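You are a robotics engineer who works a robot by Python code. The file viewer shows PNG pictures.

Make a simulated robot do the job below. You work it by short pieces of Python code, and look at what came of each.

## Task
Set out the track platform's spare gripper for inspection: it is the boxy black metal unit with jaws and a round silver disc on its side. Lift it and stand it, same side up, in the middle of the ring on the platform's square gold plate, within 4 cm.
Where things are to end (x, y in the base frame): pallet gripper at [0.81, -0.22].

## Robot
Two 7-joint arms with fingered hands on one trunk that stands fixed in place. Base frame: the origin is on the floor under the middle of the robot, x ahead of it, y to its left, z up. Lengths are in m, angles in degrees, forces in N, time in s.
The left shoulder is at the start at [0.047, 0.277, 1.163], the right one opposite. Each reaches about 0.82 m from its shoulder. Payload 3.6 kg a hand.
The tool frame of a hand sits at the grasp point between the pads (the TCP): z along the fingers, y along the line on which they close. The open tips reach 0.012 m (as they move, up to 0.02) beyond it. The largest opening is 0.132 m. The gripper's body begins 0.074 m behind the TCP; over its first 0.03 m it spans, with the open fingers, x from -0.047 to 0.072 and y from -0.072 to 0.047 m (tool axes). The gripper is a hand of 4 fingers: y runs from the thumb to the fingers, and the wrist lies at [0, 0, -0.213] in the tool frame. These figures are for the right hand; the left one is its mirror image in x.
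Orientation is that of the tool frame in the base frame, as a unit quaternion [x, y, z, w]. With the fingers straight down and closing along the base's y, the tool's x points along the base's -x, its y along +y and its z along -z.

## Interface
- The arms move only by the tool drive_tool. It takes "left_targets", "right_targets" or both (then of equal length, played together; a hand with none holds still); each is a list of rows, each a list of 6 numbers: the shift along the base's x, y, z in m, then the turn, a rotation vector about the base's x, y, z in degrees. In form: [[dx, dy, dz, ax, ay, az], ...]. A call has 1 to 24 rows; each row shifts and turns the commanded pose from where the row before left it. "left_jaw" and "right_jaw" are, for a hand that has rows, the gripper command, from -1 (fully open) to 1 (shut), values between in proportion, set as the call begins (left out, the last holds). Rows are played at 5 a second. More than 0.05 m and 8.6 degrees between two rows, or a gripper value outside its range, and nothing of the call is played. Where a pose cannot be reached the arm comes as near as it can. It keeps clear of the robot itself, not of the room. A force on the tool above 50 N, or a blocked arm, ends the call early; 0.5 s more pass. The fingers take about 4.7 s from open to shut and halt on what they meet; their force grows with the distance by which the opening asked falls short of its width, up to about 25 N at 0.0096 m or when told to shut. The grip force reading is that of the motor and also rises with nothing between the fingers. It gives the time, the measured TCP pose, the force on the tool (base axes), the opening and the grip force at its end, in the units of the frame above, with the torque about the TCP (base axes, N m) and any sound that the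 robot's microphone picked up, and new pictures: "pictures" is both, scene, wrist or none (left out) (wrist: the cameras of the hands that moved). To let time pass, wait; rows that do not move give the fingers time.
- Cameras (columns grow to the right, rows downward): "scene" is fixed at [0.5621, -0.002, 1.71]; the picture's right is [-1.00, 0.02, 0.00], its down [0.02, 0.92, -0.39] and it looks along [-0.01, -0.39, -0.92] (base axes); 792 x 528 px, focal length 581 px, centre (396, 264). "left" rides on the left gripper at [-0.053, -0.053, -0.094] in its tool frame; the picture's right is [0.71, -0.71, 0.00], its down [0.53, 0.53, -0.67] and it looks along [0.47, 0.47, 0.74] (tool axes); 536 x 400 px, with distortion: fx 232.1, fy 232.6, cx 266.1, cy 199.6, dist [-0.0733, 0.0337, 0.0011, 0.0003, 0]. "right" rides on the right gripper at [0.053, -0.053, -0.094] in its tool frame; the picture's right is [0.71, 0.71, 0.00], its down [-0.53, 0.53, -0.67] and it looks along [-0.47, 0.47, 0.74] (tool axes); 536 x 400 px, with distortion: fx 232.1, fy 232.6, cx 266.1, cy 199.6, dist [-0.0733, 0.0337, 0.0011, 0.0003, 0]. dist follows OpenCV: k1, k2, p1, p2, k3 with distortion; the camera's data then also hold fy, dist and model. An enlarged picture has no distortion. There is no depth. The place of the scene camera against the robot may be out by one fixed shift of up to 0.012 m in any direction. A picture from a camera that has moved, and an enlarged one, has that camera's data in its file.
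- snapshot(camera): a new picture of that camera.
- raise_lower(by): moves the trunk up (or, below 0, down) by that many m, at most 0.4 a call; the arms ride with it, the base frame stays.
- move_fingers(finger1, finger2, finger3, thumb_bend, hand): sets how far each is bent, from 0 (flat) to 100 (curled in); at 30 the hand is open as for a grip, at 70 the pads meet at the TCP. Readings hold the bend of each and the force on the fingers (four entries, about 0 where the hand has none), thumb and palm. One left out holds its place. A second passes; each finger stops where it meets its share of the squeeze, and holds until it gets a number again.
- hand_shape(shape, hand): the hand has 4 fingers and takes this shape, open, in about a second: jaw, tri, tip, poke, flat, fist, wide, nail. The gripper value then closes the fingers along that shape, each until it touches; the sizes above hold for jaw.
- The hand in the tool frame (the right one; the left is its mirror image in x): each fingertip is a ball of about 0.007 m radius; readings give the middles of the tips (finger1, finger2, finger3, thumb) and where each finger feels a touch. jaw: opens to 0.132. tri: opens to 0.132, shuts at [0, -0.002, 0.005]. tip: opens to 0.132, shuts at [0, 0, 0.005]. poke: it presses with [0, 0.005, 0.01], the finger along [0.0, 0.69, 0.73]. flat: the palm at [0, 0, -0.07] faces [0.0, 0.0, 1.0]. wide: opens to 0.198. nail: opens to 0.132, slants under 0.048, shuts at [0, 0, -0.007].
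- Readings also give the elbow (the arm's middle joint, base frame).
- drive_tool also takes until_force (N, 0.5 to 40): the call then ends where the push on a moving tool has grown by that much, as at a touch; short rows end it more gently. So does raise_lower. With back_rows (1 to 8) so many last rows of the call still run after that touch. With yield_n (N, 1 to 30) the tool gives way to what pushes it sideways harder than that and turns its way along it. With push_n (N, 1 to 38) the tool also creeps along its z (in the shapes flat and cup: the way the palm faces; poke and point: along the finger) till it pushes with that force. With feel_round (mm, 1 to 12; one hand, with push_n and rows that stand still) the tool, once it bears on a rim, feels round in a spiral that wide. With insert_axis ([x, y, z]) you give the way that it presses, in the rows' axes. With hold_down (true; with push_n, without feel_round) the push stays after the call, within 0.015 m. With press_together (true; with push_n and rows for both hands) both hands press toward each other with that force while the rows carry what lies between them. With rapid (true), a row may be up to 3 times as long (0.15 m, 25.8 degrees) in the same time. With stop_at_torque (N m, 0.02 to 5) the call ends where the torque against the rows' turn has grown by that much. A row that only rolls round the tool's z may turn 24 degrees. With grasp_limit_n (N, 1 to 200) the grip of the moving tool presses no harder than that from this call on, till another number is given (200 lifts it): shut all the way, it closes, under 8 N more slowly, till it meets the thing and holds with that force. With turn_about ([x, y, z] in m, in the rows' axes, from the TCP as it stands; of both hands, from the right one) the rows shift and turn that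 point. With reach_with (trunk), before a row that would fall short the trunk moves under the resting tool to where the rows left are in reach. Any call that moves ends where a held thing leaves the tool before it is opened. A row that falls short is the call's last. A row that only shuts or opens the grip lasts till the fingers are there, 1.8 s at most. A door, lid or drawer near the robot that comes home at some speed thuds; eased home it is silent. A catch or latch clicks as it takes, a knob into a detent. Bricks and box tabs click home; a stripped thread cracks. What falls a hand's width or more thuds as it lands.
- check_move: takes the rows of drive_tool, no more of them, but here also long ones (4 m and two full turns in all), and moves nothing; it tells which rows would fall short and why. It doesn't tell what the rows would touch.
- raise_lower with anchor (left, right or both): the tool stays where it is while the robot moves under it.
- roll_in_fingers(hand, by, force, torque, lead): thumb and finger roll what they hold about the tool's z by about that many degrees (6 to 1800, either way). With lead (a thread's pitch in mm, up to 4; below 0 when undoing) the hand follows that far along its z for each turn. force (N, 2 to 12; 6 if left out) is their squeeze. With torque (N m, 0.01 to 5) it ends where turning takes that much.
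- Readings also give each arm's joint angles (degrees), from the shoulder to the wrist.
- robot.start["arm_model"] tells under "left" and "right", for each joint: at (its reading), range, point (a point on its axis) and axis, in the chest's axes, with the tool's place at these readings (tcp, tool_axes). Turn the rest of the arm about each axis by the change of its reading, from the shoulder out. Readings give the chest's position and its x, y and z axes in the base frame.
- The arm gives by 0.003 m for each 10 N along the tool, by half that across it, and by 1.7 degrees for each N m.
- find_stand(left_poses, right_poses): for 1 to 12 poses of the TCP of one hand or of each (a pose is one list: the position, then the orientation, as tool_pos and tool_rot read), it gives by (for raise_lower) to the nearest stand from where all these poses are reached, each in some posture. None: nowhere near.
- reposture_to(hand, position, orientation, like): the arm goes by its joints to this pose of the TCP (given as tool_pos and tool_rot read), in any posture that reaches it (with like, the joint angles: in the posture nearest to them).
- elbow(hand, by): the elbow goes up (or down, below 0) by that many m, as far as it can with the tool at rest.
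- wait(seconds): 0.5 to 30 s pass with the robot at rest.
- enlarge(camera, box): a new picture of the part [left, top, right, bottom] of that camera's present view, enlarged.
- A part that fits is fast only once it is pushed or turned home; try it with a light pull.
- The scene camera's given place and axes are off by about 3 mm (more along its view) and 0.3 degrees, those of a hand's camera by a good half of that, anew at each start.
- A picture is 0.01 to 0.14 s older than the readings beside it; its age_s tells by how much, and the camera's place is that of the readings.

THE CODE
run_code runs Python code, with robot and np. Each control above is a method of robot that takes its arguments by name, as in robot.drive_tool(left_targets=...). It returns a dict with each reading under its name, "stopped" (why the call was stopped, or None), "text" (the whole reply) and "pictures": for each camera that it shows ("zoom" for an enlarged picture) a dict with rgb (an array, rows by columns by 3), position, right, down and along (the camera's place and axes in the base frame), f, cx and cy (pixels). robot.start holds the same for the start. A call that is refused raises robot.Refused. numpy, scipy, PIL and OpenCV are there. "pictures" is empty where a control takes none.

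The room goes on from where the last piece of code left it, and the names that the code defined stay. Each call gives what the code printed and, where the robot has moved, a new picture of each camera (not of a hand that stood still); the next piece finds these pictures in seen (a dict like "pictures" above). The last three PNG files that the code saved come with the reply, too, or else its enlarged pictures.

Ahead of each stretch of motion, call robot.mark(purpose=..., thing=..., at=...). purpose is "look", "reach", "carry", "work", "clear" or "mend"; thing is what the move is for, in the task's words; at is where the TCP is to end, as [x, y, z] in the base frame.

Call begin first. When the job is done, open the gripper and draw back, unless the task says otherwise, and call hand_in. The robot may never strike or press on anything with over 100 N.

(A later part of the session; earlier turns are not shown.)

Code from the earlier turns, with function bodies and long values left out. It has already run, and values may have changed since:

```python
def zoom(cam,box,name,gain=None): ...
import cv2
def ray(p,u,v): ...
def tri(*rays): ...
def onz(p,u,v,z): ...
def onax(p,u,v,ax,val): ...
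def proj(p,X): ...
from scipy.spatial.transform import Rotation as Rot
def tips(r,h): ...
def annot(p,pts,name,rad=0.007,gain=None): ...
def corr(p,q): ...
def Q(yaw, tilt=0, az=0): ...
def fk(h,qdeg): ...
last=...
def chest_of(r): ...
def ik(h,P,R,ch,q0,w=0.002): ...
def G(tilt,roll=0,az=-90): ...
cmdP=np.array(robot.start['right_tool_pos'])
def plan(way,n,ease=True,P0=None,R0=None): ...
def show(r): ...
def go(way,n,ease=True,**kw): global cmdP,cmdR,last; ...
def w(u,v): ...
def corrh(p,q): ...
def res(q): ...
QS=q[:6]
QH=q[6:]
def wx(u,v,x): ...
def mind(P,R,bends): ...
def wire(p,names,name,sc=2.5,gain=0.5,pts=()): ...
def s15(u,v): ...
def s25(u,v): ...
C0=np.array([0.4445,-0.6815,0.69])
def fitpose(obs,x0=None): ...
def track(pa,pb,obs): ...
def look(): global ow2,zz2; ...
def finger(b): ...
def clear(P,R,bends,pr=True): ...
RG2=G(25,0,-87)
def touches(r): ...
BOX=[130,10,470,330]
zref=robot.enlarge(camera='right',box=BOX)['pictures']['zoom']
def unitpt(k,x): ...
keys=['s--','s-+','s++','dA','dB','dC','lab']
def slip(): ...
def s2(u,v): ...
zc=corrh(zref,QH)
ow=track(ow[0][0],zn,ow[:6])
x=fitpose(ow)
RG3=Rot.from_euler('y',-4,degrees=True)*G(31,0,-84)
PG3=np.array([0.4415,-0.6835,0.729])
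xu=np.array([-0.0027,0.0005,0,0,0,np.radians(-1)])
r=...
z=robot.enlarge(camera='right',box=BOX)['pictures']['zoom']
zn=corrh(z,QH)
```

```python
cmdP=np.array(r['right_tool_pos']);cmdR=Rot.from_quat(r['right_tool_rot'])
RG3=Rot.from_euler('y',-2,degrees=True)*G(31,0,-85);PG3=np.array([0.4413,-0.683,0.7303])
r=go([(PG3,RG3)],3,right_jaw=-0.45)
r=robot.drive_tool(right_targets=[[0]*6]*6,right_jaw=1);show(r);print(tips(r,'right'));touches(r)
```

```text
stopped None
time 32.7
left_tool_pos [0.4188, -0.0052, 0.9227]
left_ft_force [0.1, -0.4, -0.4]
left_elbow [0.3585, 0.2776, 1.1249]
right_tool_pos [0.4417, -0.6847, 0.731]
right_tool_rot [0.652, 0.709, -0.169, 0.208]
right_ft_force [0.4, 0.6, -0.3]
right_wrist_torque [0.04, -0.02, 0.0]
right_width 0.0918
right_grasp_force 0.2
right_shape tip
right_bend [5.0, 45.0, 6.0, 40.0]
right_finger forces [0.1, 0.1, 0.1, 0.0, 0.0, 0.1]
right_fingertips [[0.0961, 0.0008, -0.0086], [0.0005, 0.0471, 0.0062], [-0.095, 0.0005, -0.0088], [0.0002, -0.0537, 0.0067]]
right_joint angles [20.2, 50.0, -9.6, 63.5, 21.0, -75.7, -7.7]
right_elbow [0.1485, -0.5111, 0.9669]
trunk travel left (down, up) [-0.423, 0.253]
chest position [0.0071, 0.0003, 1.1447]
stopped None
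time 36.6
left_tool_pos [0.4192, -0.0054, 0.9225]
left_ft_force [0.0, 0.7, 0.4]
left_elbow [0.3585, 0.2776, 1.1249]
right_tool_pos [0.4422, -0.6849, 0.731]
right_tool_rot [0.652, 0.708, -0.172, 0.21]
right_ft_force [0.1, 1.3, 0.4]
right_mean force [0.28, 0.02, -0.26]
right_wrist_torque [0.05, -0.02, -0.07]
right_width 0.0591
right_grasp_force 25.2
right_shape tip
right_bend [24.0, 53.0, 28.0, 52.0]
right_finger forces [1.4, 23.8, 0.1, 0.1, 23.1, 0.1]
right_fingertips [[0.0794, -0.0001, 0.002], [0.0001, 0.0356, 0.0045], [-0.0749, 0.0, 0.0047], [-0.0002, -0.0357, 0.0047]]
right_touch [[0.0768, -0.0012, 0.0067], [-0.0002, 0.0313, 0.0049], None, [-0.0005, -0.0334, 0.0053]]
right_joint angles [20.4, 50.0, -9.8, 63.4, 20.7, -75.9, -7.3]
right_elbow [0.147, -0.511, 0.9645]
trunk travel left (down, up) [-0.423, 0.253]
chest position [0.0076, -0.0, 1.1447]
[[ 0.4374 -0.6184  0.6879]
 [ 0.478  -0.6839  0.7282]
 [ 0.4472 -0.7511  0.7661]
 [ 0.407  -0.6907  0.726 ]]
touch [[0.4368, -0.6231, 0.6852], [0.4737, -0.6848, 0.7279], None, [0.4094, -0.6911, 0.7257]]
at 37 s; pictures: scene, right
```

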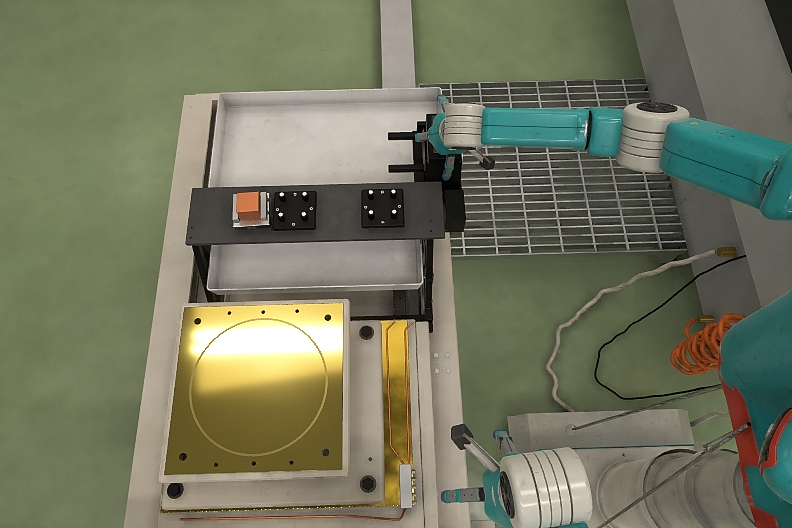

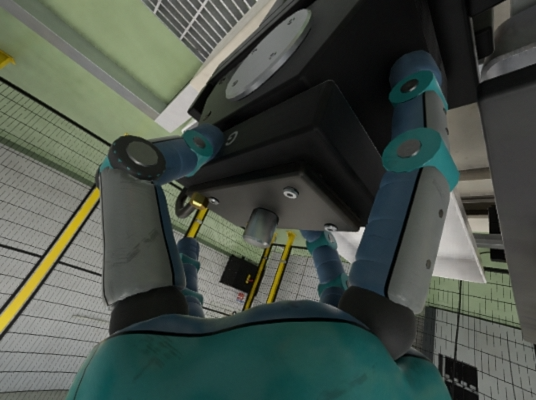

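```python
zref=robot.enlarge(camera='right',box=BOX)['pictures']['zoom']
ow=[(zn,'s--',s2(321,492)),(zn,'s-+',s2(507,463)),(zn,'s++',s2(600,537)),(zn,'dA',s2(479,61)),(zn,'dB',s2(444,146)),(zn,'dC',s2(394,135)),(zn,'dD',s2(355,213))]
oref=track(zn,corrh(zref,QH),ow);xg=fitpose(oref)
wire(corrh(zref,QH),[],'a.png',pts=[unitpt(k,xg) for k in keys],sc=2)
def slip():
    global oref_now
    z=corrh(robot.enlarge(camera='right',box=BOX)['pictures']['zoom'],QH);oref_now=track(zref,z,oref);return z
robot.mark(purpose='carry',thing='spare gripper',at=[0.80,-0.225,0.72])
r=go([(cmdP+[0,0,0.016],RG3)],7);touches(r);z=slip();x=fitpose(oref_now)
r=robot.wait(seconds=2);show(r);z=slip();x=fitpose(oref_now);wire(z,[],'b.png',sc=2)
```

```text
[[3.5999999046325684, -9.300000190734863], [1.2999999523162842, -2.0999999046325684], [-32.20000076293945, 14.300000190734863], [35.20000076293945, -39.70000076293945], [12.5, -12.699999809265137], [15.199999809265137, -13.199999809265137], [12.600000381469727, -12.699999809265137]]
shift [-0.0029  0.0069  0.0035] rot [ 5.8 -1.2  0.1] rms mm 4.63
stopped None
time 39.1
left_tool_pos [0.4193, -0.0068, 0.9223]
left_ft_force [-0.6, 1.2, 0.2]
left_elbow [0.3585, 0.2776, 1.1249]
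right_tool_pos [0.4418, -0.6843, 0.7472]
right_tool_rot [0.653, 0.708, -0.172, 0.208]
right_ft_force [-0.9, -0.1, -16.1]
right_wrist_torque [0.02, 0.04, 0.0]
right_width 0.059
right_grasp_force 24.9
right_shape tip
right_bend [27.0, 53.0, 28.0, 52.0]
right_finger forces [0.0, 22.9, 0.0, 0.0, 23.0, 0.0]
right_fingertips [[0.0759, 0.0, 0.0038], [0.0001, 0.0356, 0.0045], [-0.0749, 0.0, 0.0047], [-0.0002, -0.0357, 0.0047]]
right_touch [None, [0.0002, 0.0318, 0.005], None, [-0.0007, -0.0331, 0.0046]]
right_joint angles [19.9, 51.4, -8.9, 66.4, 21.7, -78.7, -7.6]
right_elbow [0.1439, -0.5196, 0.9686]
trunk travel left (down, up) [-0.423, 0.253]
chest position [0.0092, -0.0031, 1.1462]
touch [None, [0.4738, -0.6839, 0.7437], None, [0.4092, -0.6902, 0.7427]]
[[0.8999999761581421, -0.10000000149011612], [9.0, -16.0], [-0.20000000298023224, -0.800000011920929], [1.600000023841858, 2.0], [-3.0999999046325684, -1.399999976158142], [62.20000076293945, -51.79999923706055], [-3.799999952316284, 1.600000023841858]]
shift [-0.0044  0.0208  0.0253] rot [13.1 -5.3  8.2] rms mm 9.01
stopped None
time 41.1
left_tool_pos [0.4193, -0.0069, 0.9222]
left_ft_force [0.3, 0.7, 0.7]
left_elbow [0.3585, 0.2776, 1.1249]
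right_tool_pos [0.4416, -0.6844, 0.747]
right_tool_rot [0.653, 0.708, -0.172, 0.208]
right_ft_force [0.5, -0.2, -16.5]
right_mean force [-0.23, -0.07, -15.53]
right_wrist_torque [0.01, 0.03, 0.0]
right_width 0.0588
right_grasp_force 25.0
right_shape tip
right_bend [27.0, 53.0, 28.0, 52.0]
right_finger forces [0.0, 23.5, 0.0, 0.0, 23.5, 0.1]
right_fingertips [[0.0759, 0.0, 0.0038], [0.0001, 0.0356, 0.0045], [-0.0749, 0.0, 0.0047], [-0.0002, -0.0357, 0.0047]]
right_touch [None, [0.0001, 0.0314, 0.0052], None, [0.0001, -0.0327, 0.0053]]
right_joint angles [19.9, 51.4, -8.9, 66.4, 21.7, -78.6, -7.6]
right_elbow [0.1439, -0.5196, 0.9686]
trunk travel left (down, up) [-0.423, 0.253]
chest position [0.0092, -0.0032, 1.1462]
[[0.800000011920929, -0.10000000149011612], [8.699999809265137, -15.899999618530273], [-0.5, -0.800000011920929], [0.5, 1.600000023841858], [-3.5999999046325684, -1.7999999523162842], [17.299999237060547, -20.799999237060547], [-4.199999809265137, 1.600000023841858]]
shift [-0.0039  0.0099  0.0216] rot [ 6.7 -3.   3.1] rms mm 5.62
at 41 s; pictures: scene, right, a.png, b.png
```

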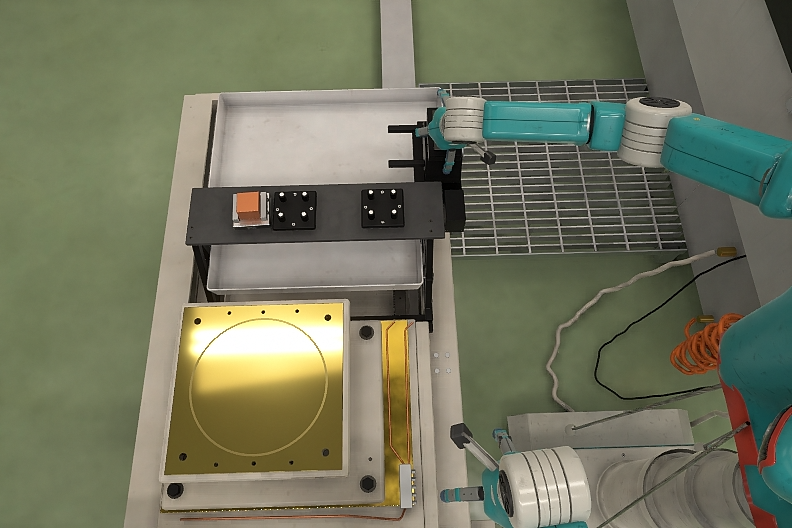

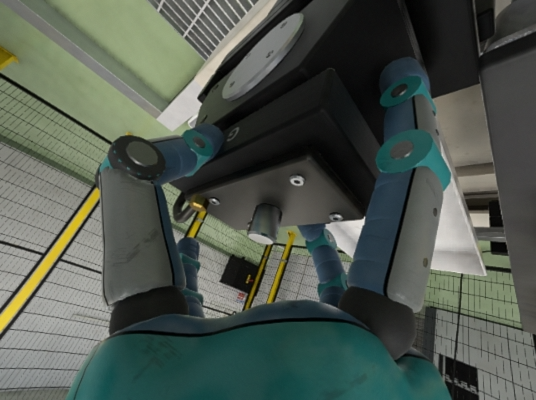

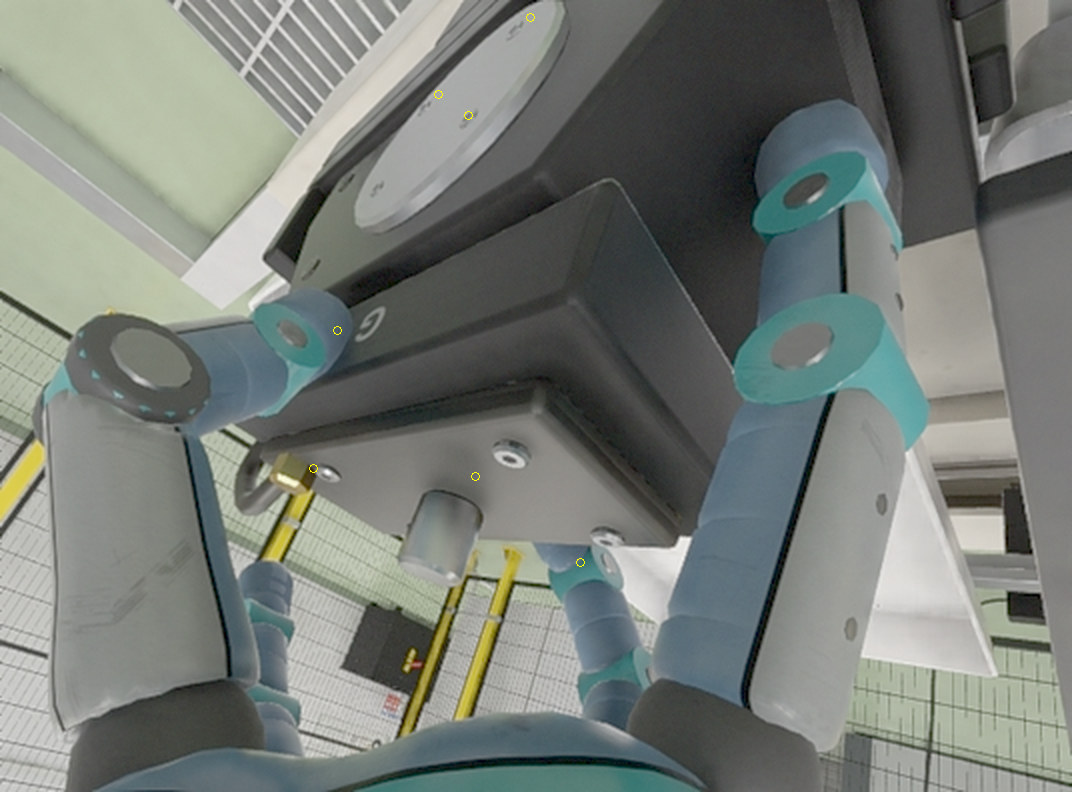

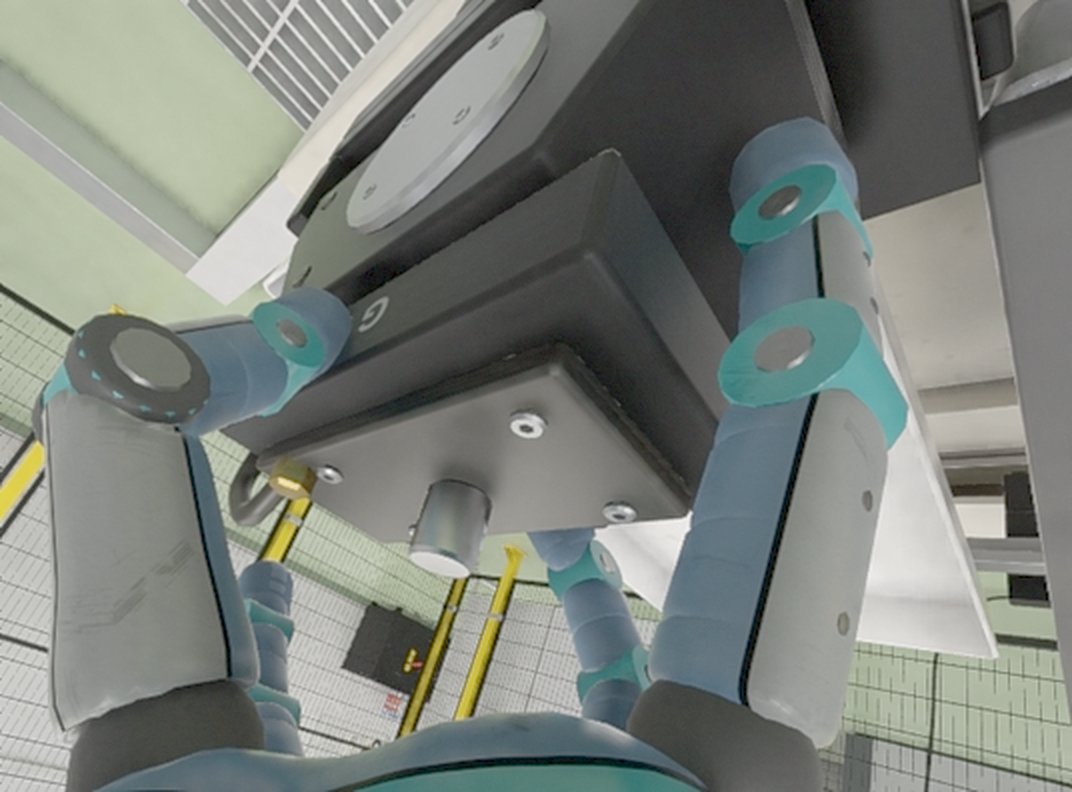

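```python
zr_=corrh(zref,QH)
o0=[(zr_,k,s2(*uv)) for k,uv in [('s--',(327,474)),('s-+',(511,457)),('s++',(607,540)),('dA',(516,29)),('dB',(470,119)),('dC',(424,107)),('dD',(377,188))]]
o1=[(z,k,s2(*uv)) for k,uv in [('s--',(329,475)),('s-+',(528,428)),('s++',(619,515)),('dA',(496,40)),('dB',(462,113)),('dC',(409,119)),('dD',(369,191))]]
def inunit(X,x): return (Rot.from_rotvec(x[3:]).inv().apply(np.array(X)-C0-x[:3])+C0).round(4)
def feet(x): return np.array([Rot.from_rotvec(x[3:]).apply(c-C0)+C0+x[:3] for c in([.4075,-.747,.645],[.4815,-.747,.645],[.4075,-.616,.645],[.4815,-.616,.645])])
xg=fitpose(o0);print(inunit([0.4737,-0.6848,0.7279],xg),inunit([0.4094,-0.6911,0.7257],xg))
x1=fitpose(o1);print(inunit([0.4738,-0.6839,0.7437],x1),inunit([0.4092,-0.6902,0.7422],x1));print(feet(x1))
zhold=z;ohold=o1
```

```text
shift [-0.0018  0.0032  0.0005] rot [ 0.1  0.8 -0.6] rms mm 0.15
[ 0.475  -0.6876  0.7278] [ 0.4109 -0.6946  0.7247]
shift [-0.0022 -0.0023  0.0163] rot [-5.7  0.7 -0.7] rms mm 0.24
[ 0.4756 -0.6849  0.7276] [ 0.4111 -0.6918  0.7247]
[[ 0.404  -0.753   0.6685]
 [ 0.478  -0.7539  0.6676]
 [ 0.4055 -0.6227  0.6554]
 [ 0.4795 -0.6236  0.6546]]
at 41 s; pictures: none, as the robot has not moved
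```

```python
def RZ(a): return Rot.from_euler('z',a,degrees=True)*RG3
print(cmdP)
lift=[(cmdP+[0,0.003,0.05],RG3),(cmdP+[0.004,0.012,0.125],RG3)]
carry=[([0.51,-0.54,0.882],RZ(28)),([0.625,-0.365,0.865],RZ(68)),([0.695,-0.265,0.805],RZ(90.7))]
r1,P,R=plan(lift,11);r2,_,_=plan(carry,12,P0=P[-1],R0=R[-1])
c=robot.check_move(right_targets=r1+r2);print(c['text'])
def slip():
    global ohn
    z=corrh(robot.enlarge(camera='right',box=BOX)['pictures']['zoom'],QH);ohn=track(zhold,z,ohold);x=fitpose(ohn)
    Rm=Rot.from_quat(last['right_tool_rot'])
    print('contacts',[inunit(Rm.apply(t)+last['right_tool_pos'],x) for t in([0,0.0316,0.005],[0,-0.033,0.005])]);return x
if c['text'].startswith('every'):
    robot.mark(purpose='carry',thing='spare gripper',at=[0.803,-0.225,0.72])
    r=go(lift,11);x=slip()
```

```text
[ 0.4413 -0.683   0.7463]
every row is in reach
right fingertips at the last pose, as now bent (base frame): [[0.633, -0.272, 0.763], [0.694, -0.231, 0.803], [0.761, -0.261, 0.841], [0.701, -0.302, 0.8]]
stopped None
time 43.7
left_tool_pos [0.4192, -0.0069, 0.9222]
left_ft_force [-0.5, 0.0, 1.3]
left_elbow [0.3585, 0.2776, 1.1249]
right_tool_pos [0.4456, -0.6727, 0.8729]
right_tool_rot [0.653, 0.708, -0.172, 0.208]
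right_ft_force [-0.4, -0.1, -15.8]
right_wrist_torque [0.0, 0.04, 0.03]
right_width 0.0583
right_grasp_force 24.9
right_shape tip
right_bend [27.0, 53.0, 28.0, 52.0]
right_finger forces [0.0, 23.5, 0.0, 0.1, 23.7, 0.0]
right_fingertips [[0.0759, 0.0, 0.0038], [0.0001, 0.0356, 0.0045], [-0.0749, 0.0, 0.0047], [-0.0002, -0.0357, 0.0047]]
right_touch [None, [0.0003, 0.0319, 0.0053], None, [0.0001, -0.0324, 0.0047]]
right_joint angles [22.1, 59.6, -3.6, 81.6, 28.1, -96.8, -8.8]
right_elbow [0.1439, -0.5453, 1.0095]
trunk travel left (down, up) [-0.423, 0.253]
chest position [0.0092, -0.0032, 1.1462]
[[-0.0, 0.10000000149011612], [0.8999999761581421, -1.600000023841858], [1.0, -1.2000000476837158], [-1.0, 0.8999999761581421], [-0.4000000059604645, -0.0], [-255.0, 274.0], [-195.0, 60.5]]
shift [-0.1015  0.14    0.228 ] rot [-37.7  58.8 152.9] rms mm 7.11
contacts [array([ 0.3451, -0.6596,  0.5251]), array([ 0.4023, -0.6343,  0.5413])]
at 44 s; pictures: scene, right, 352_zoom.png
```

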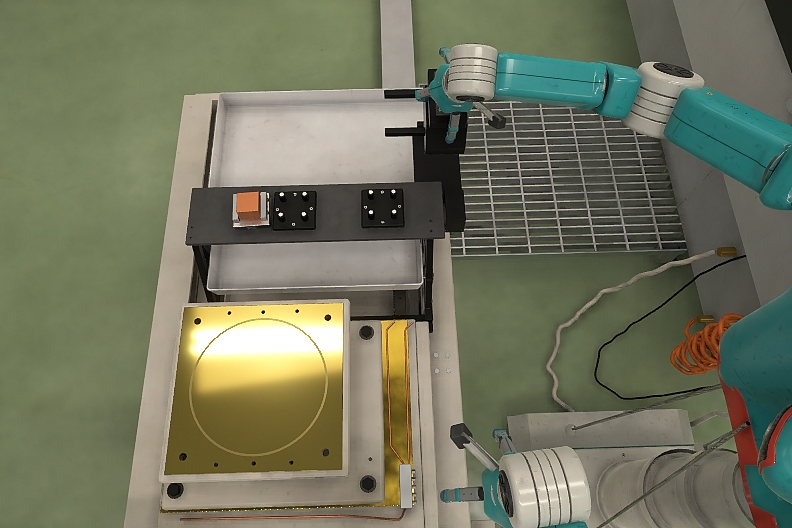

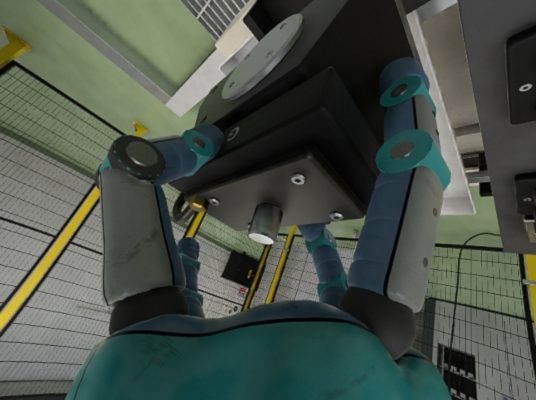

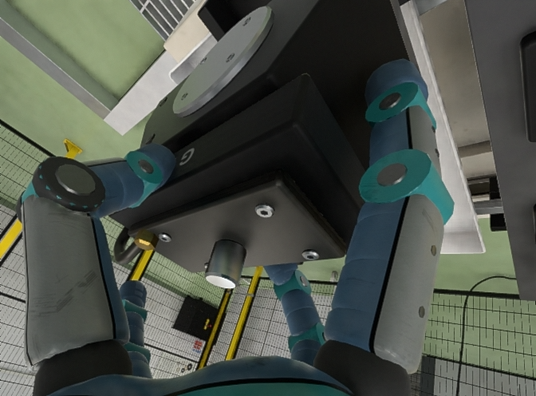

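```python
def track(pa,pb,obs,rad=6,srch=10):
    g=lambda p:(255*(cv2.cvtColor(p['rgb'],cv2.COLOR_RGB2GRAY)/255.)**0.5).astype(np.float32)
    A,B_=g(pa),g(pb);out=[];ds=[]
    for _,k,(u,v) in obs:
        t=cv2.resize(cv2.getRectSubPix(A,(2*rad+1,)*2,(float(u),float(v))),None,fx=4,fy=4,interpolation=cv2.INTER_CUBIC)
        s=cv2.resize(cv2.getRectSubPix(B_,(2*(rad+srch)+1,)*2,(float(u),float(v))),None,fx=4,fy=4,interpolation=cv2.INTER_CUBIC)
        m=cv2.matchTemplate(s,t,cv2.TM_CCOEFF_NORMED);_,sc,_,l=cv2.minMaxLoc(m);d=np.array(l)/4-srch
        ds.append((k,d.tolist(),round(sc,2)))
        if sc>0.7:out.append((pb,k,(u+d[0],v+d[1])))
    print(ds);return out
ohold=[o for o in ohold if o[1]!='dC']
def slip():
    global ohn
    z=corrh(robot.enlarge(camera='right',box=BOX)['pictures']['zoom'],QH);ohn=track(zhold,z,ohold)
    Rm=Rot.from_quat(last['right_tool_rot'])
    x=fitpose(ohn,np.r_[np.array(last['right_tool_pos'])-[0.4416,-0.6844,0.731],(Rm*RG3.inv()).as_rotvec()])
    print('contacts',[inunit(Rm.apply(t)+last['right_tool_pos'],x) for t in([0,0.0316,0.005],[0,-0.033,0.005])]);print(feet(x));return x
x=slip()
r=go(carry,24);x=slip()
```

```text
[('s--', [0.25, 0.25], 0.99), ('s-+', [1.0, -1.5], 0.99), ('s++', [1.0, -1.25], 0.95), ('dA', [-1.0, 1.0], 0.99), ('dB', [-0.5, 0.0], 0.94), ('dD', [-0.5, 0.5], 0.97)]
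shift [0.0018 0.0102 0.1409] rot [-6.3  0.8 -0.8] rms mm 0.26
contacts [array([ 0.4752, -0.6865,  0.7287]), array([ 0.411 , -0.6928,  0.7254])]
[[ 0.4078 -0.7409  0.7938]
 [ 0.4818 -0.7419  0.7929]
 [ 0.4094 -0.6107  0.7794]
 [ 0.4834 -0.6117  0.7785]]
stopped None
time 49.0
left_tool_pos [0.4204, -0.0057, 0.9217]
left_ft_force [0.1, 0.2, -0.1]
left_elbow [0.3585, 0.2776, 1.1249]
right_tool_pos [0.6958, -0.2662, 0.8057]
right_tool_rot [-0.044, 0.962, 0.028, 0.267]
right_ft_force [-0.1, -0.3, -15.4]
right_wrist_torque [-0.02, -0.02, 0.0]
right_width 0.0583
right_grasp_force 24.6
right_shape tip
right_bend [27.0, 53.0, 28.0, 52.0]
right_finger forces [0.0, 23.3, 0.0, 0.1, 23.2, 0.0]
right_fingertips [[0.0759, 0.0, 0.0038], [0.0003, 0.0348, 0.0048], [-0.0749, 0.0, 0.0047], [0.0002, -0.0366, 0.0055]]
right_touch [None, [-0.0005, 0.0322, 0.0051], None, [0.0, -0.033, 0.0054]]
right_joint angles [55.3, 27.2, -34.2, 51.5, 41.8, -60.1, -72.8]
right_elbow [0.3054, -0.3596, 1.0086]
trunk travel left (down, up) [-0.423, 0.253]
chest position [0.0098, -0.001, 1.1461]
[('s--', [-0.25, -0.75], 0.85), ('s-+', [-1.25, -0.25], 0.85), ('s++', [-0.75, 0.0], 0.92), ('dA', [4.25, 4.0], 0.88), ('dB', [-0.5, -0.75], 0.89), ('dD', [0.0, -0.75], 0.93)]
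shift [0.2506 0.4164 0.0752] rot [-3.9 -4.6 90. ] rms mm 0.79
contacts [array([ 0.4755, -0.6852,  0.7268]), array([ 0.4112, -0.6913,  0.7248])]
[[ 0.7646 -0.3017  0.7263]
 [ 0.7645 -0.2277  0.7269]
 [ 0.6342 -0.3018  0.7138]
 [ 0.6341 -0.2278  0.7144]]
at 49 s; pictures: scene, right, 354_zoom.png, 356_zoom.png
```

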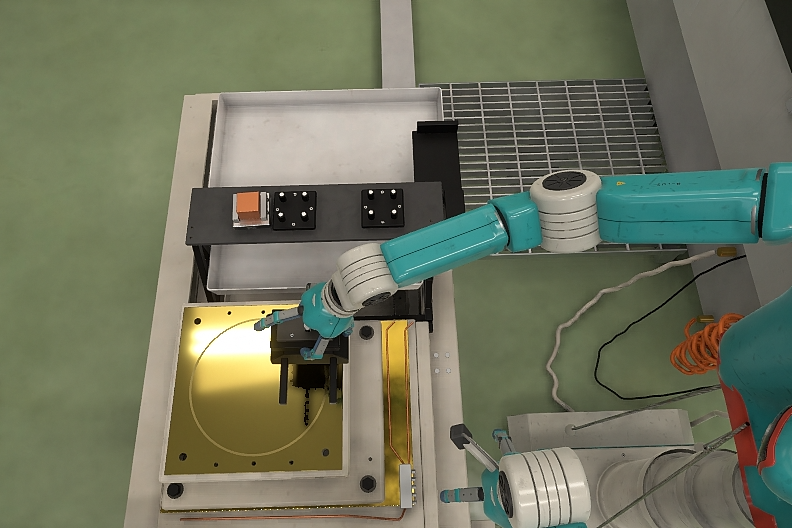

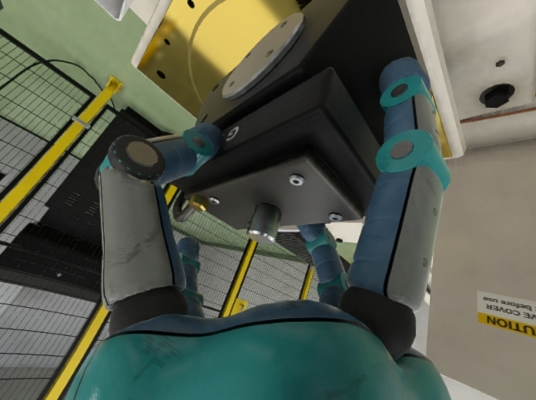

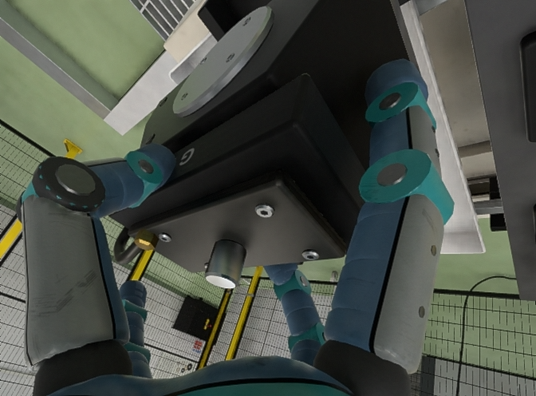

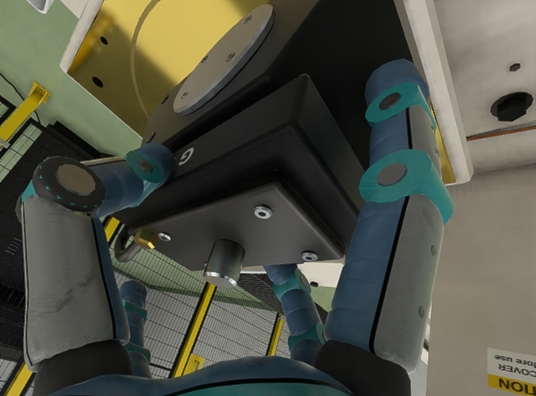

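```python
robot.mark(purpose='carry',thing='spare gripper',at=[0.803,-0.225,0.72])
last=r=robot.raise_lower(by=-0.38,anchor='both');show(r);print(r['text'][:300]);print(r['left_joint angles'],r['chest axes'])
cmdP=np.array(r['right_tool_pos']);cmdR=Rot.from_quat(r['right_tool_rot'])
x=slip()
for dt in(0,3,6):
    Rf=Rot.from_euler('y',dt,degrees=True)*RZ(90.7)
    rows,_,_=plan([([0.785,-0.228,0.765],Rf),([0.805,-0.223,0.74],Rf),([0.808,-0.223,0.715],Rf)],12);print(dt,robot.check_move(right_targets=rows)['text'])
```

```text
stopped None
time 55.0
left_tool_pos [0.4202, -0.0067, 0.9237]
left_ft_force [-0.2, 0.3, -0.5]
left_elbow [0.3518, 0.2432, 1.0006]
right_tool_pos [0.6979, -0.267, 0.8074]
right_tool_rot [-0.044, 0.962, 0.028, 0.267]
right_ft_force [-0.6, 0.9, -15.5]
right_wrist_torque [-0.01, -0.01, 0.01]
right_width 0.0583
right_grasp_force 25.4
right_shape tip
right_bend [27.0, 53.0, 28.0, 52.0]
right_finger forces [0.0, 23.2, 0.1, 0.0, 23.3, 0.0]
right_fingertips [[0.0759, 0.0, 0.0038], [0.0003, 0.0348, 0.0048], [-0.0749, 0.0, 0.0047], [0.0002, -0.0366, 0.0055]]
right_touch [None, [0.0003, 0.0318, 0.0052], None, [-0.0002, -0.033, 0.005]]
right_joint angles [102.1, 48.0, -19.6, 77.3, 53.9, -110.3, -63.6]
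right_elbow [0.418, -0.3947, 0.7853]
trunk travel left (down, up) [-0.043, 0.633]
chest position [0.0852, -0.0001, 0.7666]
time: 55.0
left_tool_pos: [0.4202, -0.0067, 0.9237]
left_tool_rot: [-0.001, 1.0, 0.0, -0.001]
left_ft_force: [-0.2, 0.3, -0.5]
left_wrist_torque: [0.04, 0.03, -0.02]
left_width: 0.1319
left_grasp_force: 0.1
left_shape: jaw
left_bend: [30.0, 30.0, 30.0, 30.0]
left_finger forces: [0.0, 0.0, 0.0, 0.0, 
[153.4, 32.4, -67.6, 67.3, -54.2, 115.3, -8.5] [[0.915, 0.0002, -0.4034], [0.0, 1.0, 0.0006], [0.4034, -0.0006, 0.915]]
[('s--', [-0.25, -0.5], 0.83), ('s-+', [0.5, -3.0], 0.87), ('s++', [0.75, -2.25], 0.85), ('dA', [2.5, 6.0], 0.88), ('dB', [-1.25, -0.5], 0.84), ('dD', [-1.0, 0.0], 0.97)]
shift [0.2536 0.4158 0.076 ] rot [-4.8 -5.9 89.8] rms mm 0.85
contacts [array([ 0.4755, -0.6852,  0.7275]), array([ 0.4113, -0.6915,  0.7256])]
[[ 0.7684 -0.3024  0.7287]
 [ 0.7685 -0.2284  0.7296]
 [ 0.6383 -0.302   0.7131]
 [ 0.6384 -0.228   0.714 ]]
0 every row is in reach
right fingertips at the last pose, as now bent (base frame): [[0.744, -0.227, 0.672], [0.805, -0.187, 0.712], [0.872, -0.217, 0.75], [0.813, -0.259, 0.709]]
3 every row is in reach
right fingertips at the last pose, as now bent (base frame): [[0.742, -0.227, 0.675], [0.805, -0.187, 0.712], [0.874, -0.217, 0.747], [0.812, -0.259, 0.709]]
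6 every row is in reach
right fingertips at the last pose, as now bent (base frame): [[0.739, -0.227, 0.678], [0.805, -0.187, 0.712], [0.875, -0.217, 0.743], [0.812, -0.259, 0.708]]
at 55 s; pictures: scene, 359_zoom.png
```

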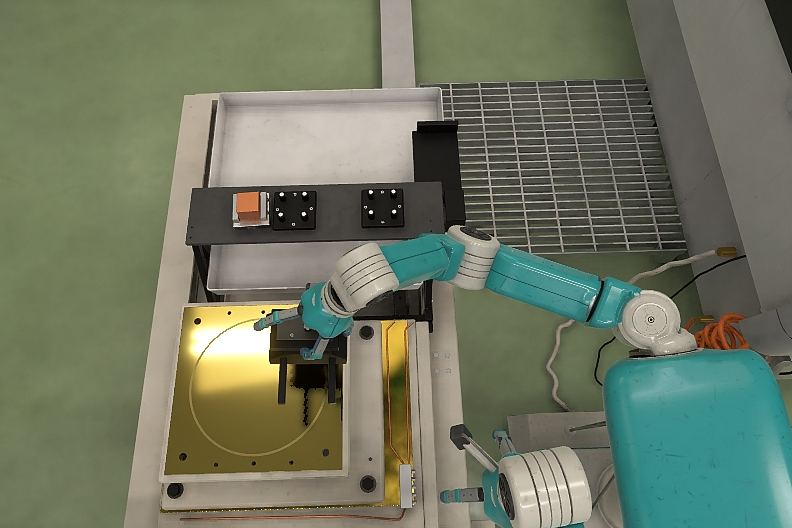

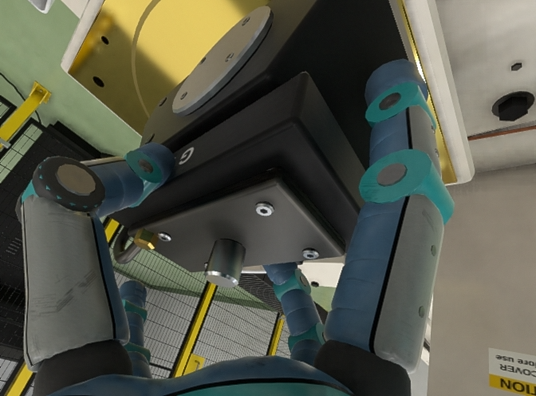

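```python
RF=cmdR
robot.mark(purpose='carry',thing='spare gripper',at=[0.808,-0.232,0.72])
r=go([([0.785,-0.237,0.772],RF),([0.799,-0.232,0.738],RF)],13)
if r['stopped'] is None and r['right_ft_force'][2]<-12:
    r=go([([0.799,-0.232,0.722],RF)],8,ease=False,until_force=3)
x=slip()
```

```text
stopped None
time 58.8
left_tool_pos [0.4196, -0.0067, 0.9229]
left_ft_force [-0.2, -0.3, 0.0]
left_elbow [0.3574, 0.2416, 1.0007]
right_tool_pos [0.7957, -0.2309, 0.7397]
right_tool_rot [-0.044, 0.962, 0.028, 0.267]
right_ft_force [-0.3, 0.3, -15.8]
right_wrist_torque [-0.03, 0.04, 0.0]
right_width 0.0583
right_grasp_force 24.8
right_shape tip
right_bend [27.0, 53.0, 28.0, 52.0]
right_finger forces [0.0, 23.2, 0.0, 0.0, 23.1, 0.0]
right_fingertips [[0.0759, 0.0, 0.0038], [0.0003, 0.0348, 0.0048], [-0.0749, 0.0, 0.0047], [0.0002, -0.0366, 0.0055]]
right_touch [None, [0.0004, 0.0324, 0.0044], None, [0.0002, -0.0325, 0.0049]]
right_joint angles [109.0, 37.1, -30.0, 46.1, 49.1, -89.3, -73.8]
right_elbow [0.4382, -0.3276, 0.7957]
trunk travel left (down, up) [-0.043, 0.633]
chest position [0.086, -0.0005, 0.7647]
stopped stopped in row 8 (right hand): the force on the tool changed by as much as was asked; the commanded pose now lies on the row's line, as far along as the tool got
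time 61.1
left_tool_pos [0.4196, -0.0067, 0.9227]
left_ft_force [-0.1, 0.4, 0.1]
left_elbow [0.3574, 0.2416, 1.0007]
right_tool_pos [0.797, -0.231, 0.7249]
right_tool_rot [-0.044, 0.963, 0.029, 0.265]
right_ft_force [-0.4, 0.8, -14.2]
right_wrist_torque [-0.03, 0.12, -0.04]
right_width 0.0583
right_grasp_force 25.3
right_shape tip
right_bend [27.0, 53.0, 28.0, 52.0]
right_finger forces [0.9, 23.3, 0.0, 0.0, 23.0, 0.1]
right_fingertips [[0.0759, 0.0, 0.0038], [0.0003, 0.0348, 0.0048], [-0.0749, 0.0, 0.0047], [0.0002, -0.0366, 0.0055]]
right_touch [[0.0733, -0.001, 0.0091], [0.0008, 0.0321, 0.0052], None, [-0.0007, -0.0322, 0.0051]]
right_joint angles [107.2, 37.2, -29.9, 47.6, 48.9, -88.7, -73.1]
right_elbow [0.438, -0.3278, 0.7853]
trunk travel left (down, up) [-0.043, 0.633]
chest position [0.086, -0.0004, 0.7647]
[('s--', [-0.75, -2.25], 0.84), ('s-+', [-6.25, 7.0], 0.76), ('s++', [-4.75, 6.25], 0.81), ('dA', [6.0, -6.5], 0.97), ('dB', [1.75, -1.25], 0.92), ('dD', [2.25, -2.5], 0.87)]
shift [ 0.3486  0.451  -0.006 ] rot [-1.6 -0.2 90.1] rms mm 0.24
contacts [array([ 0.4752, -0.6856,  0.7281]), array([ 0.411 , -0.6918,  0.7248])]
[[ 0.8596 -0.2681  0.6409]
 [ 0.8594 -0.1941  0.6397]
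 [ 0.7286 -0.2684  0.6383]
 [ 0.7285 -0.1944  0.6371]]
at 61 s; pictures: scene, right, 366_zoom.png
```

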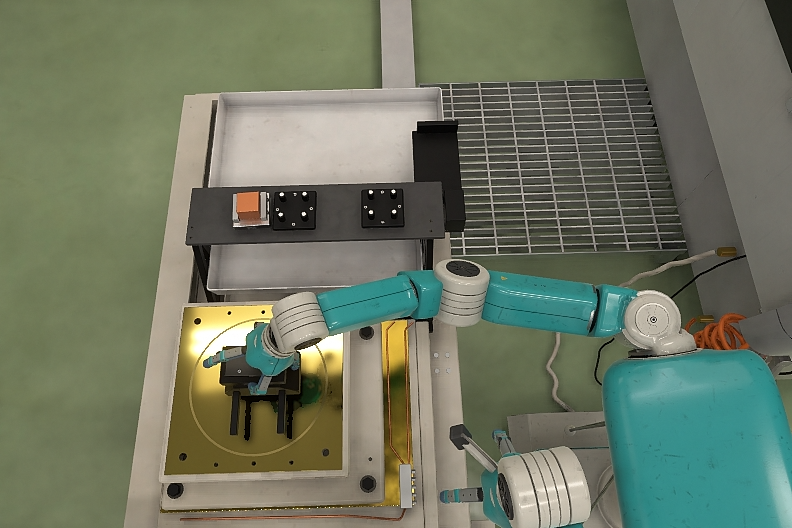

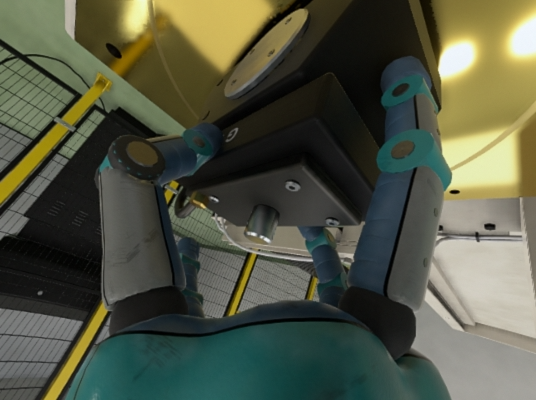

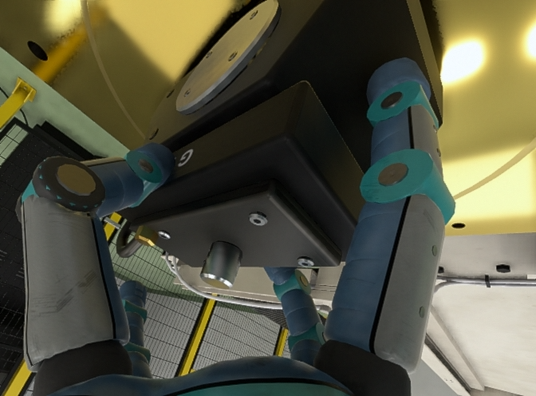

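```python
r=go([(cmdP+[0.007,0,-0.0005],cmdR),(cmdP+[0.009,0,-0.007],cmdR)],7,ease=False,until_force=14)
x=slip()
```

```text
stopped None
time 62.7
left_tool_pos [0.4191, -0.0065, 0.923]
left_ft_force [0.7, 0.3, -1.1]
left_elbow [0.3574, 0.2416, 1.0007]
right_tool_pos [0.8046, -0.2313, 0.7219]
right_tool_rot [-0.044, 0.962, 0.029, 0.268]
right_ft_force [3.0, 0.7, -6.6]
right_wrist_torque [-0.01, 0.26, -0.04]
right_width 0.0583
right_grasp_force 25.2
right_shape tip
right_bend [25.0, 53.0, 28.0, 52.0]
right_finger forces [2.7, 24.0, 0.1, 0.0, 23.3, 0.0]
right_fingertips [[0.0781, 0.0003, 0.0027], [0.0003, 0.0348, 0.0048], [-0.0749, 0.0, 0.0047], [0.0002, -0.0366, 0.0055]]
right_touch [[0.0754, 0.0005, 0.007], [0.0004, 0.0324, 0.005], None, [0.0002, -0.0332, 0.0048]]
right_joint angles [108.5, 35.9, -30.1, 43.0, 48.6, -86.5, -75.2]
right_elbow [0.4392, -0.3223, 0.7927]
trunk travel left (down, up) [-0.043, 0.633]
chest position [0.0855, -0.0003, 0.7649]
[('s--', [-1.5, -2.5], 0.86), ('s-+', [-10.0, 10.0], 0.7), ('s++', [-7.75, 8.75], 0.7), ('dA', [7.75, -8.25], 0.96), ('dB', [1.75, -0.75], 0.87), ('dD', [3.0, -3.5], 0.84)]
shift [ 0.356   0.4506 -0.0081] rot [ 0.   0.9 90.8] rms mm 0.11
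contacts [array([ 0.4755, -0.6851,  0.727 ]), array([ 0.4112, -0.6906,  0.7244])]
[[ 0.8661 -0.2673  0.6366]
 [ 0.865  -0.1934  0.6359]
 [ 0.7351 -0.2693  0.638 ]
 [ 0.734  -0.1953  0.6373]]
at 63 s; pictures: scene, right, 369_zoom.png
```

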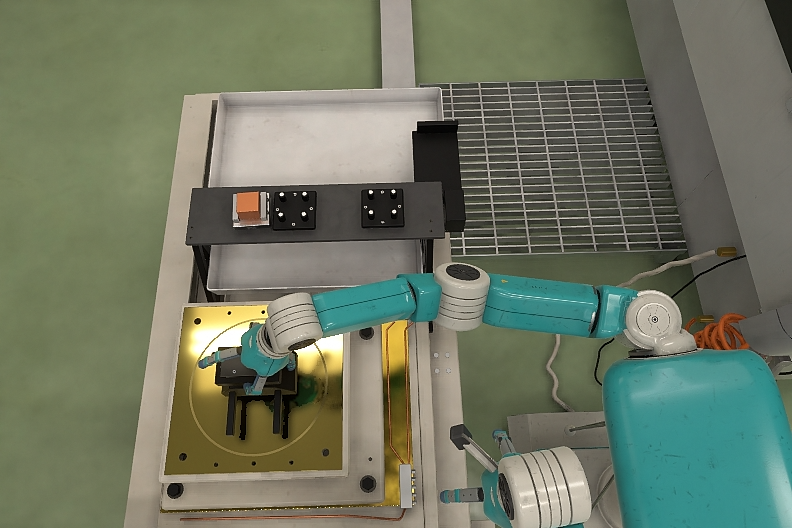

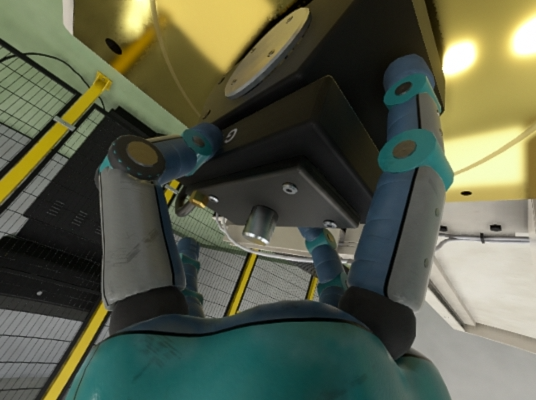

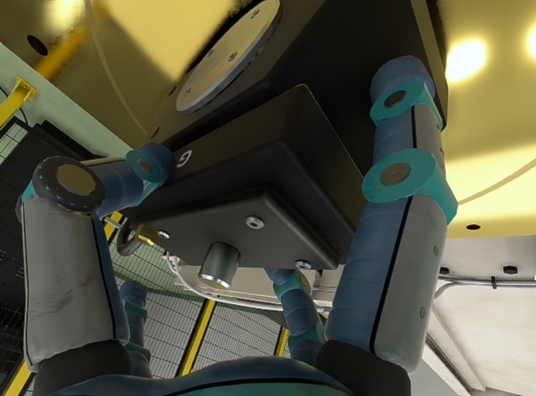

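```python
Rout=Rot.from_euler('y',-12,degrees=True)*cmdR
out=[([0.778,-0.234,0.775],cmdR),([0.70,-0.27,0.85],Rout)]
rows,_,_=plan(out,9);c=robot.check_move(right_targets=rows);print(c['text'])
robot.mark(purpose='clear',thing='spare gripper',at=[0.70,-0.27,0.85])
r=go([(cmdP+[-0.001,0,-0.0015],cmdR)],8,ease=False,right_jaw=-1)
if c['text'].startswith('every') and max(r['right_finger forces'])<1 and r['right_width']>0.09:
    r=go(out,9)
zf=corr(robot.enlarge(camera='scene',box=[150,290,370,490])['pictures']['zoom'],QS)
wire(zf,[],'a.png',sc=1.5,gain=0.7,pts=[unitpt(k,x) for k in('s--','s+-','s-+','s++')]+[np.array([0.81,-0.22,0.636])])
```

```text
every row is in reach
right fingertips at the last pose, as now bent (base frame): [[0.646, -0.276, 0.793], [0.7, -0.235, 0.845], [0.757, -0.265, 0.897], [0.707, -0.307, 0.844]]
stopped None
time 67.3
left_tool_pos [0.4193, -0.0055, 0.9226]
left_ft_force [0.5, 0.4, 0.2]
left_elbow [0.3574, 0.2416, 1.0007]
right_tool_pos [0.8048, -0.2329, 0.7155]
right_tool_rot [-0.043, 0.962, 0.028, 0.267]
right_ft_force [-0.2, -0.3, 0.5]
right_wrist_torque [-0.03, -0.03, 0.0]
right_width 0.1316
right_grasp_force 0.2
right_shape tip
right_bend [5.0, 30.0, 6.0, 30.0]
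right_finger forces [0.1, 0.0, 0.1, 0.1, 0.1, 0.0]
right_fingertips [[0.096, 0.0002, -0.01], [-0.0002, 0.0729, 0.0053], [-0.0963, -0.0001, -0.0097], [-0.0008, -0.0735, 0.006]]
right_joint angles [107.6, 36.0, -30.1, 43.5, 48.4, -86.1, -75.0]
right_elbow [0.4397, -0.3273, 0.7844]
trunk travel left (down, up) [-0.043, 0.633]
chest position [0.085, -0.0001, 0.7657]
stopped None
time 69.5
left_tool_pos [0.4194, -0.0055, 0.9226]
left_ft_force [0.0, 0.5, 0.4]
left_elbow [0.3574, 0.2416, 1.0007]
right_tool_pos [0.6997, -0.2724, 0.8477]
right_tool_rot [-0.048, 0.928, 0.025, 0.368]
right_ft_force [0.1, -0.5, -0.5]
right_wrist_torque [0.01, -0.01, 0.04]
right_width 0.1316
right_grasp_force 0.1
right_shape tip
right_bend [5.0, 30.0, 6.0, 30.0]
right_finger forces [0.0, 0.0, 0.1, 0.0, 0.1, 0.0]
right_fingertips [[0.096, 0.0002, -0.01], [-0.0002, 0.0729, 0.0053], [-0.0963, -0.0001, -0.0097], [-0.0008, -0.0735, 0.006]]
right_joint angles [101.9, 52.5, -20.0, 84.6, 53.0, -103.2, -61.8]
right_elbow [0.408, -0.4173, 0.7904]
trunk travel left (down, up) [-0.043, 0.633]
chest position [0.085, -0.0001, 0.7657]
at 69 s; pictures: scene, right, a.png
```

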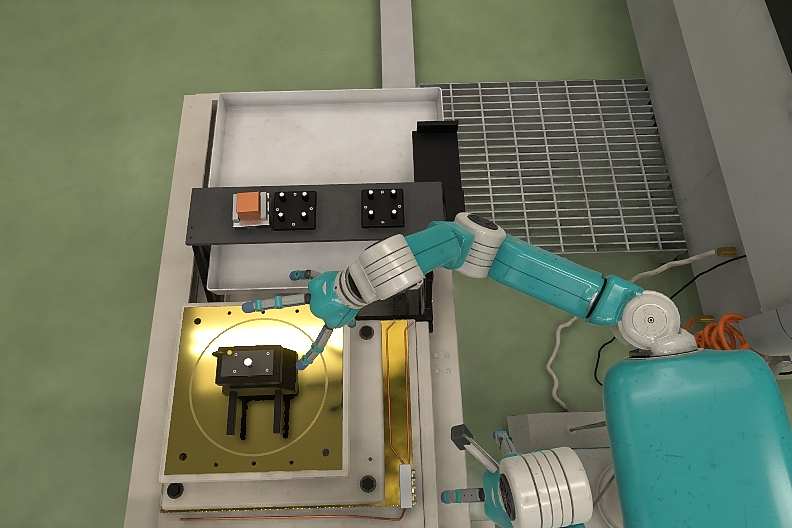

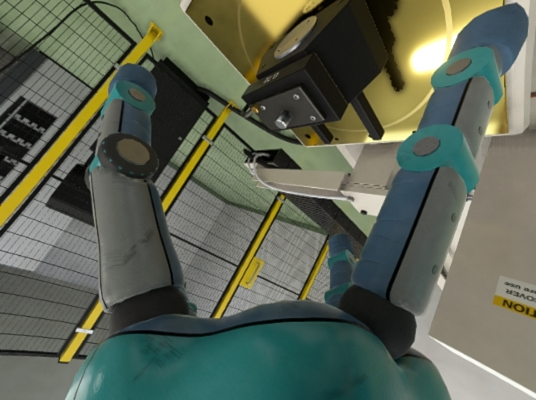

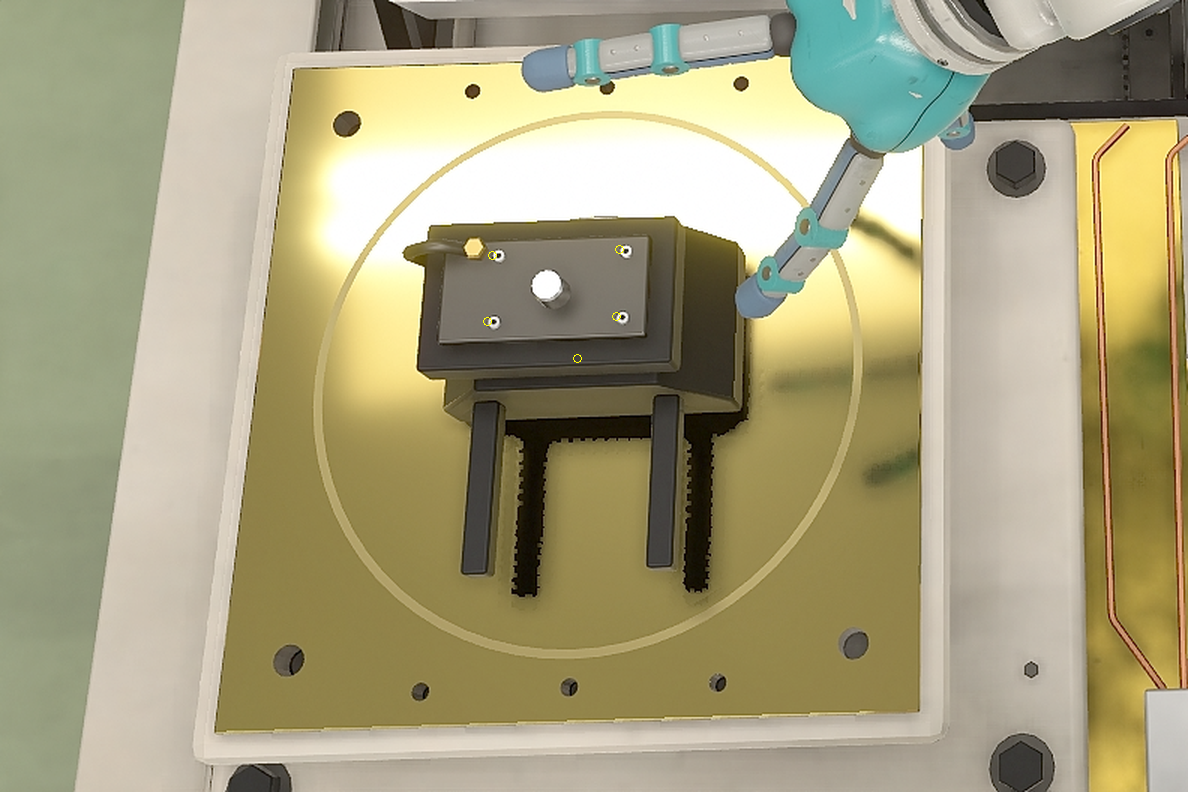

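```python
ring=np.mean([onz(zf,*s15(*uv),0.636) for uv in[(606,114),(566,654),(318,388),(858,362)]],axis=0)
pts=np.array([onz(zf,*s15(*uv),0.636)[:2] for uv in[(606,114),(566,654),(318,388),(858,362)]])
sol=np.linalg.lstsq(np.c_[2*pts,np.ones(4)],(pts**2).sum(1),rcond=None)[0];print('ring centre',sol[:2])
scr=np.mean([onz(zf,*s15(*uv),0.7355) for uv in[(498,256),(626,251),(494,322),(622,317)]],axis=0)
body=scr[:2]+[0.0028,0];print('body centre',body,'to ring',np.linalg.norm(body-sol[:2]),'to given',np.linalg.norm(body-[0.81,-0.22]))
bb=body+[0,0.035];print('with jaws',bb,np.linalg.norm(bb-sol[:2]),np.linalg.norm(bb-[0.81,-0.22]))
print(tips(last,'right'))
```

```text
ring centre [ 0.8041 -0.2138]
body centre [ 0.7985 -0.2303] to ring 0.017314090432824225 to given 0.015367660849979798
with jaws [ 0.7985 -0.1953] 0.019399817100998584 0.02727022185461646
[[ 0.6233 -0.2798  0.7892]
 [ 0.6956 -0.1995  0.8448]
 [ 0.7629 -0.2665  0.9208]
 [ 0.7123 -0.3449  0.8431]]
at 69 s; pictures: none, as the robot has not moved
```

Request:
hand_in()

```text
Handed in.
```

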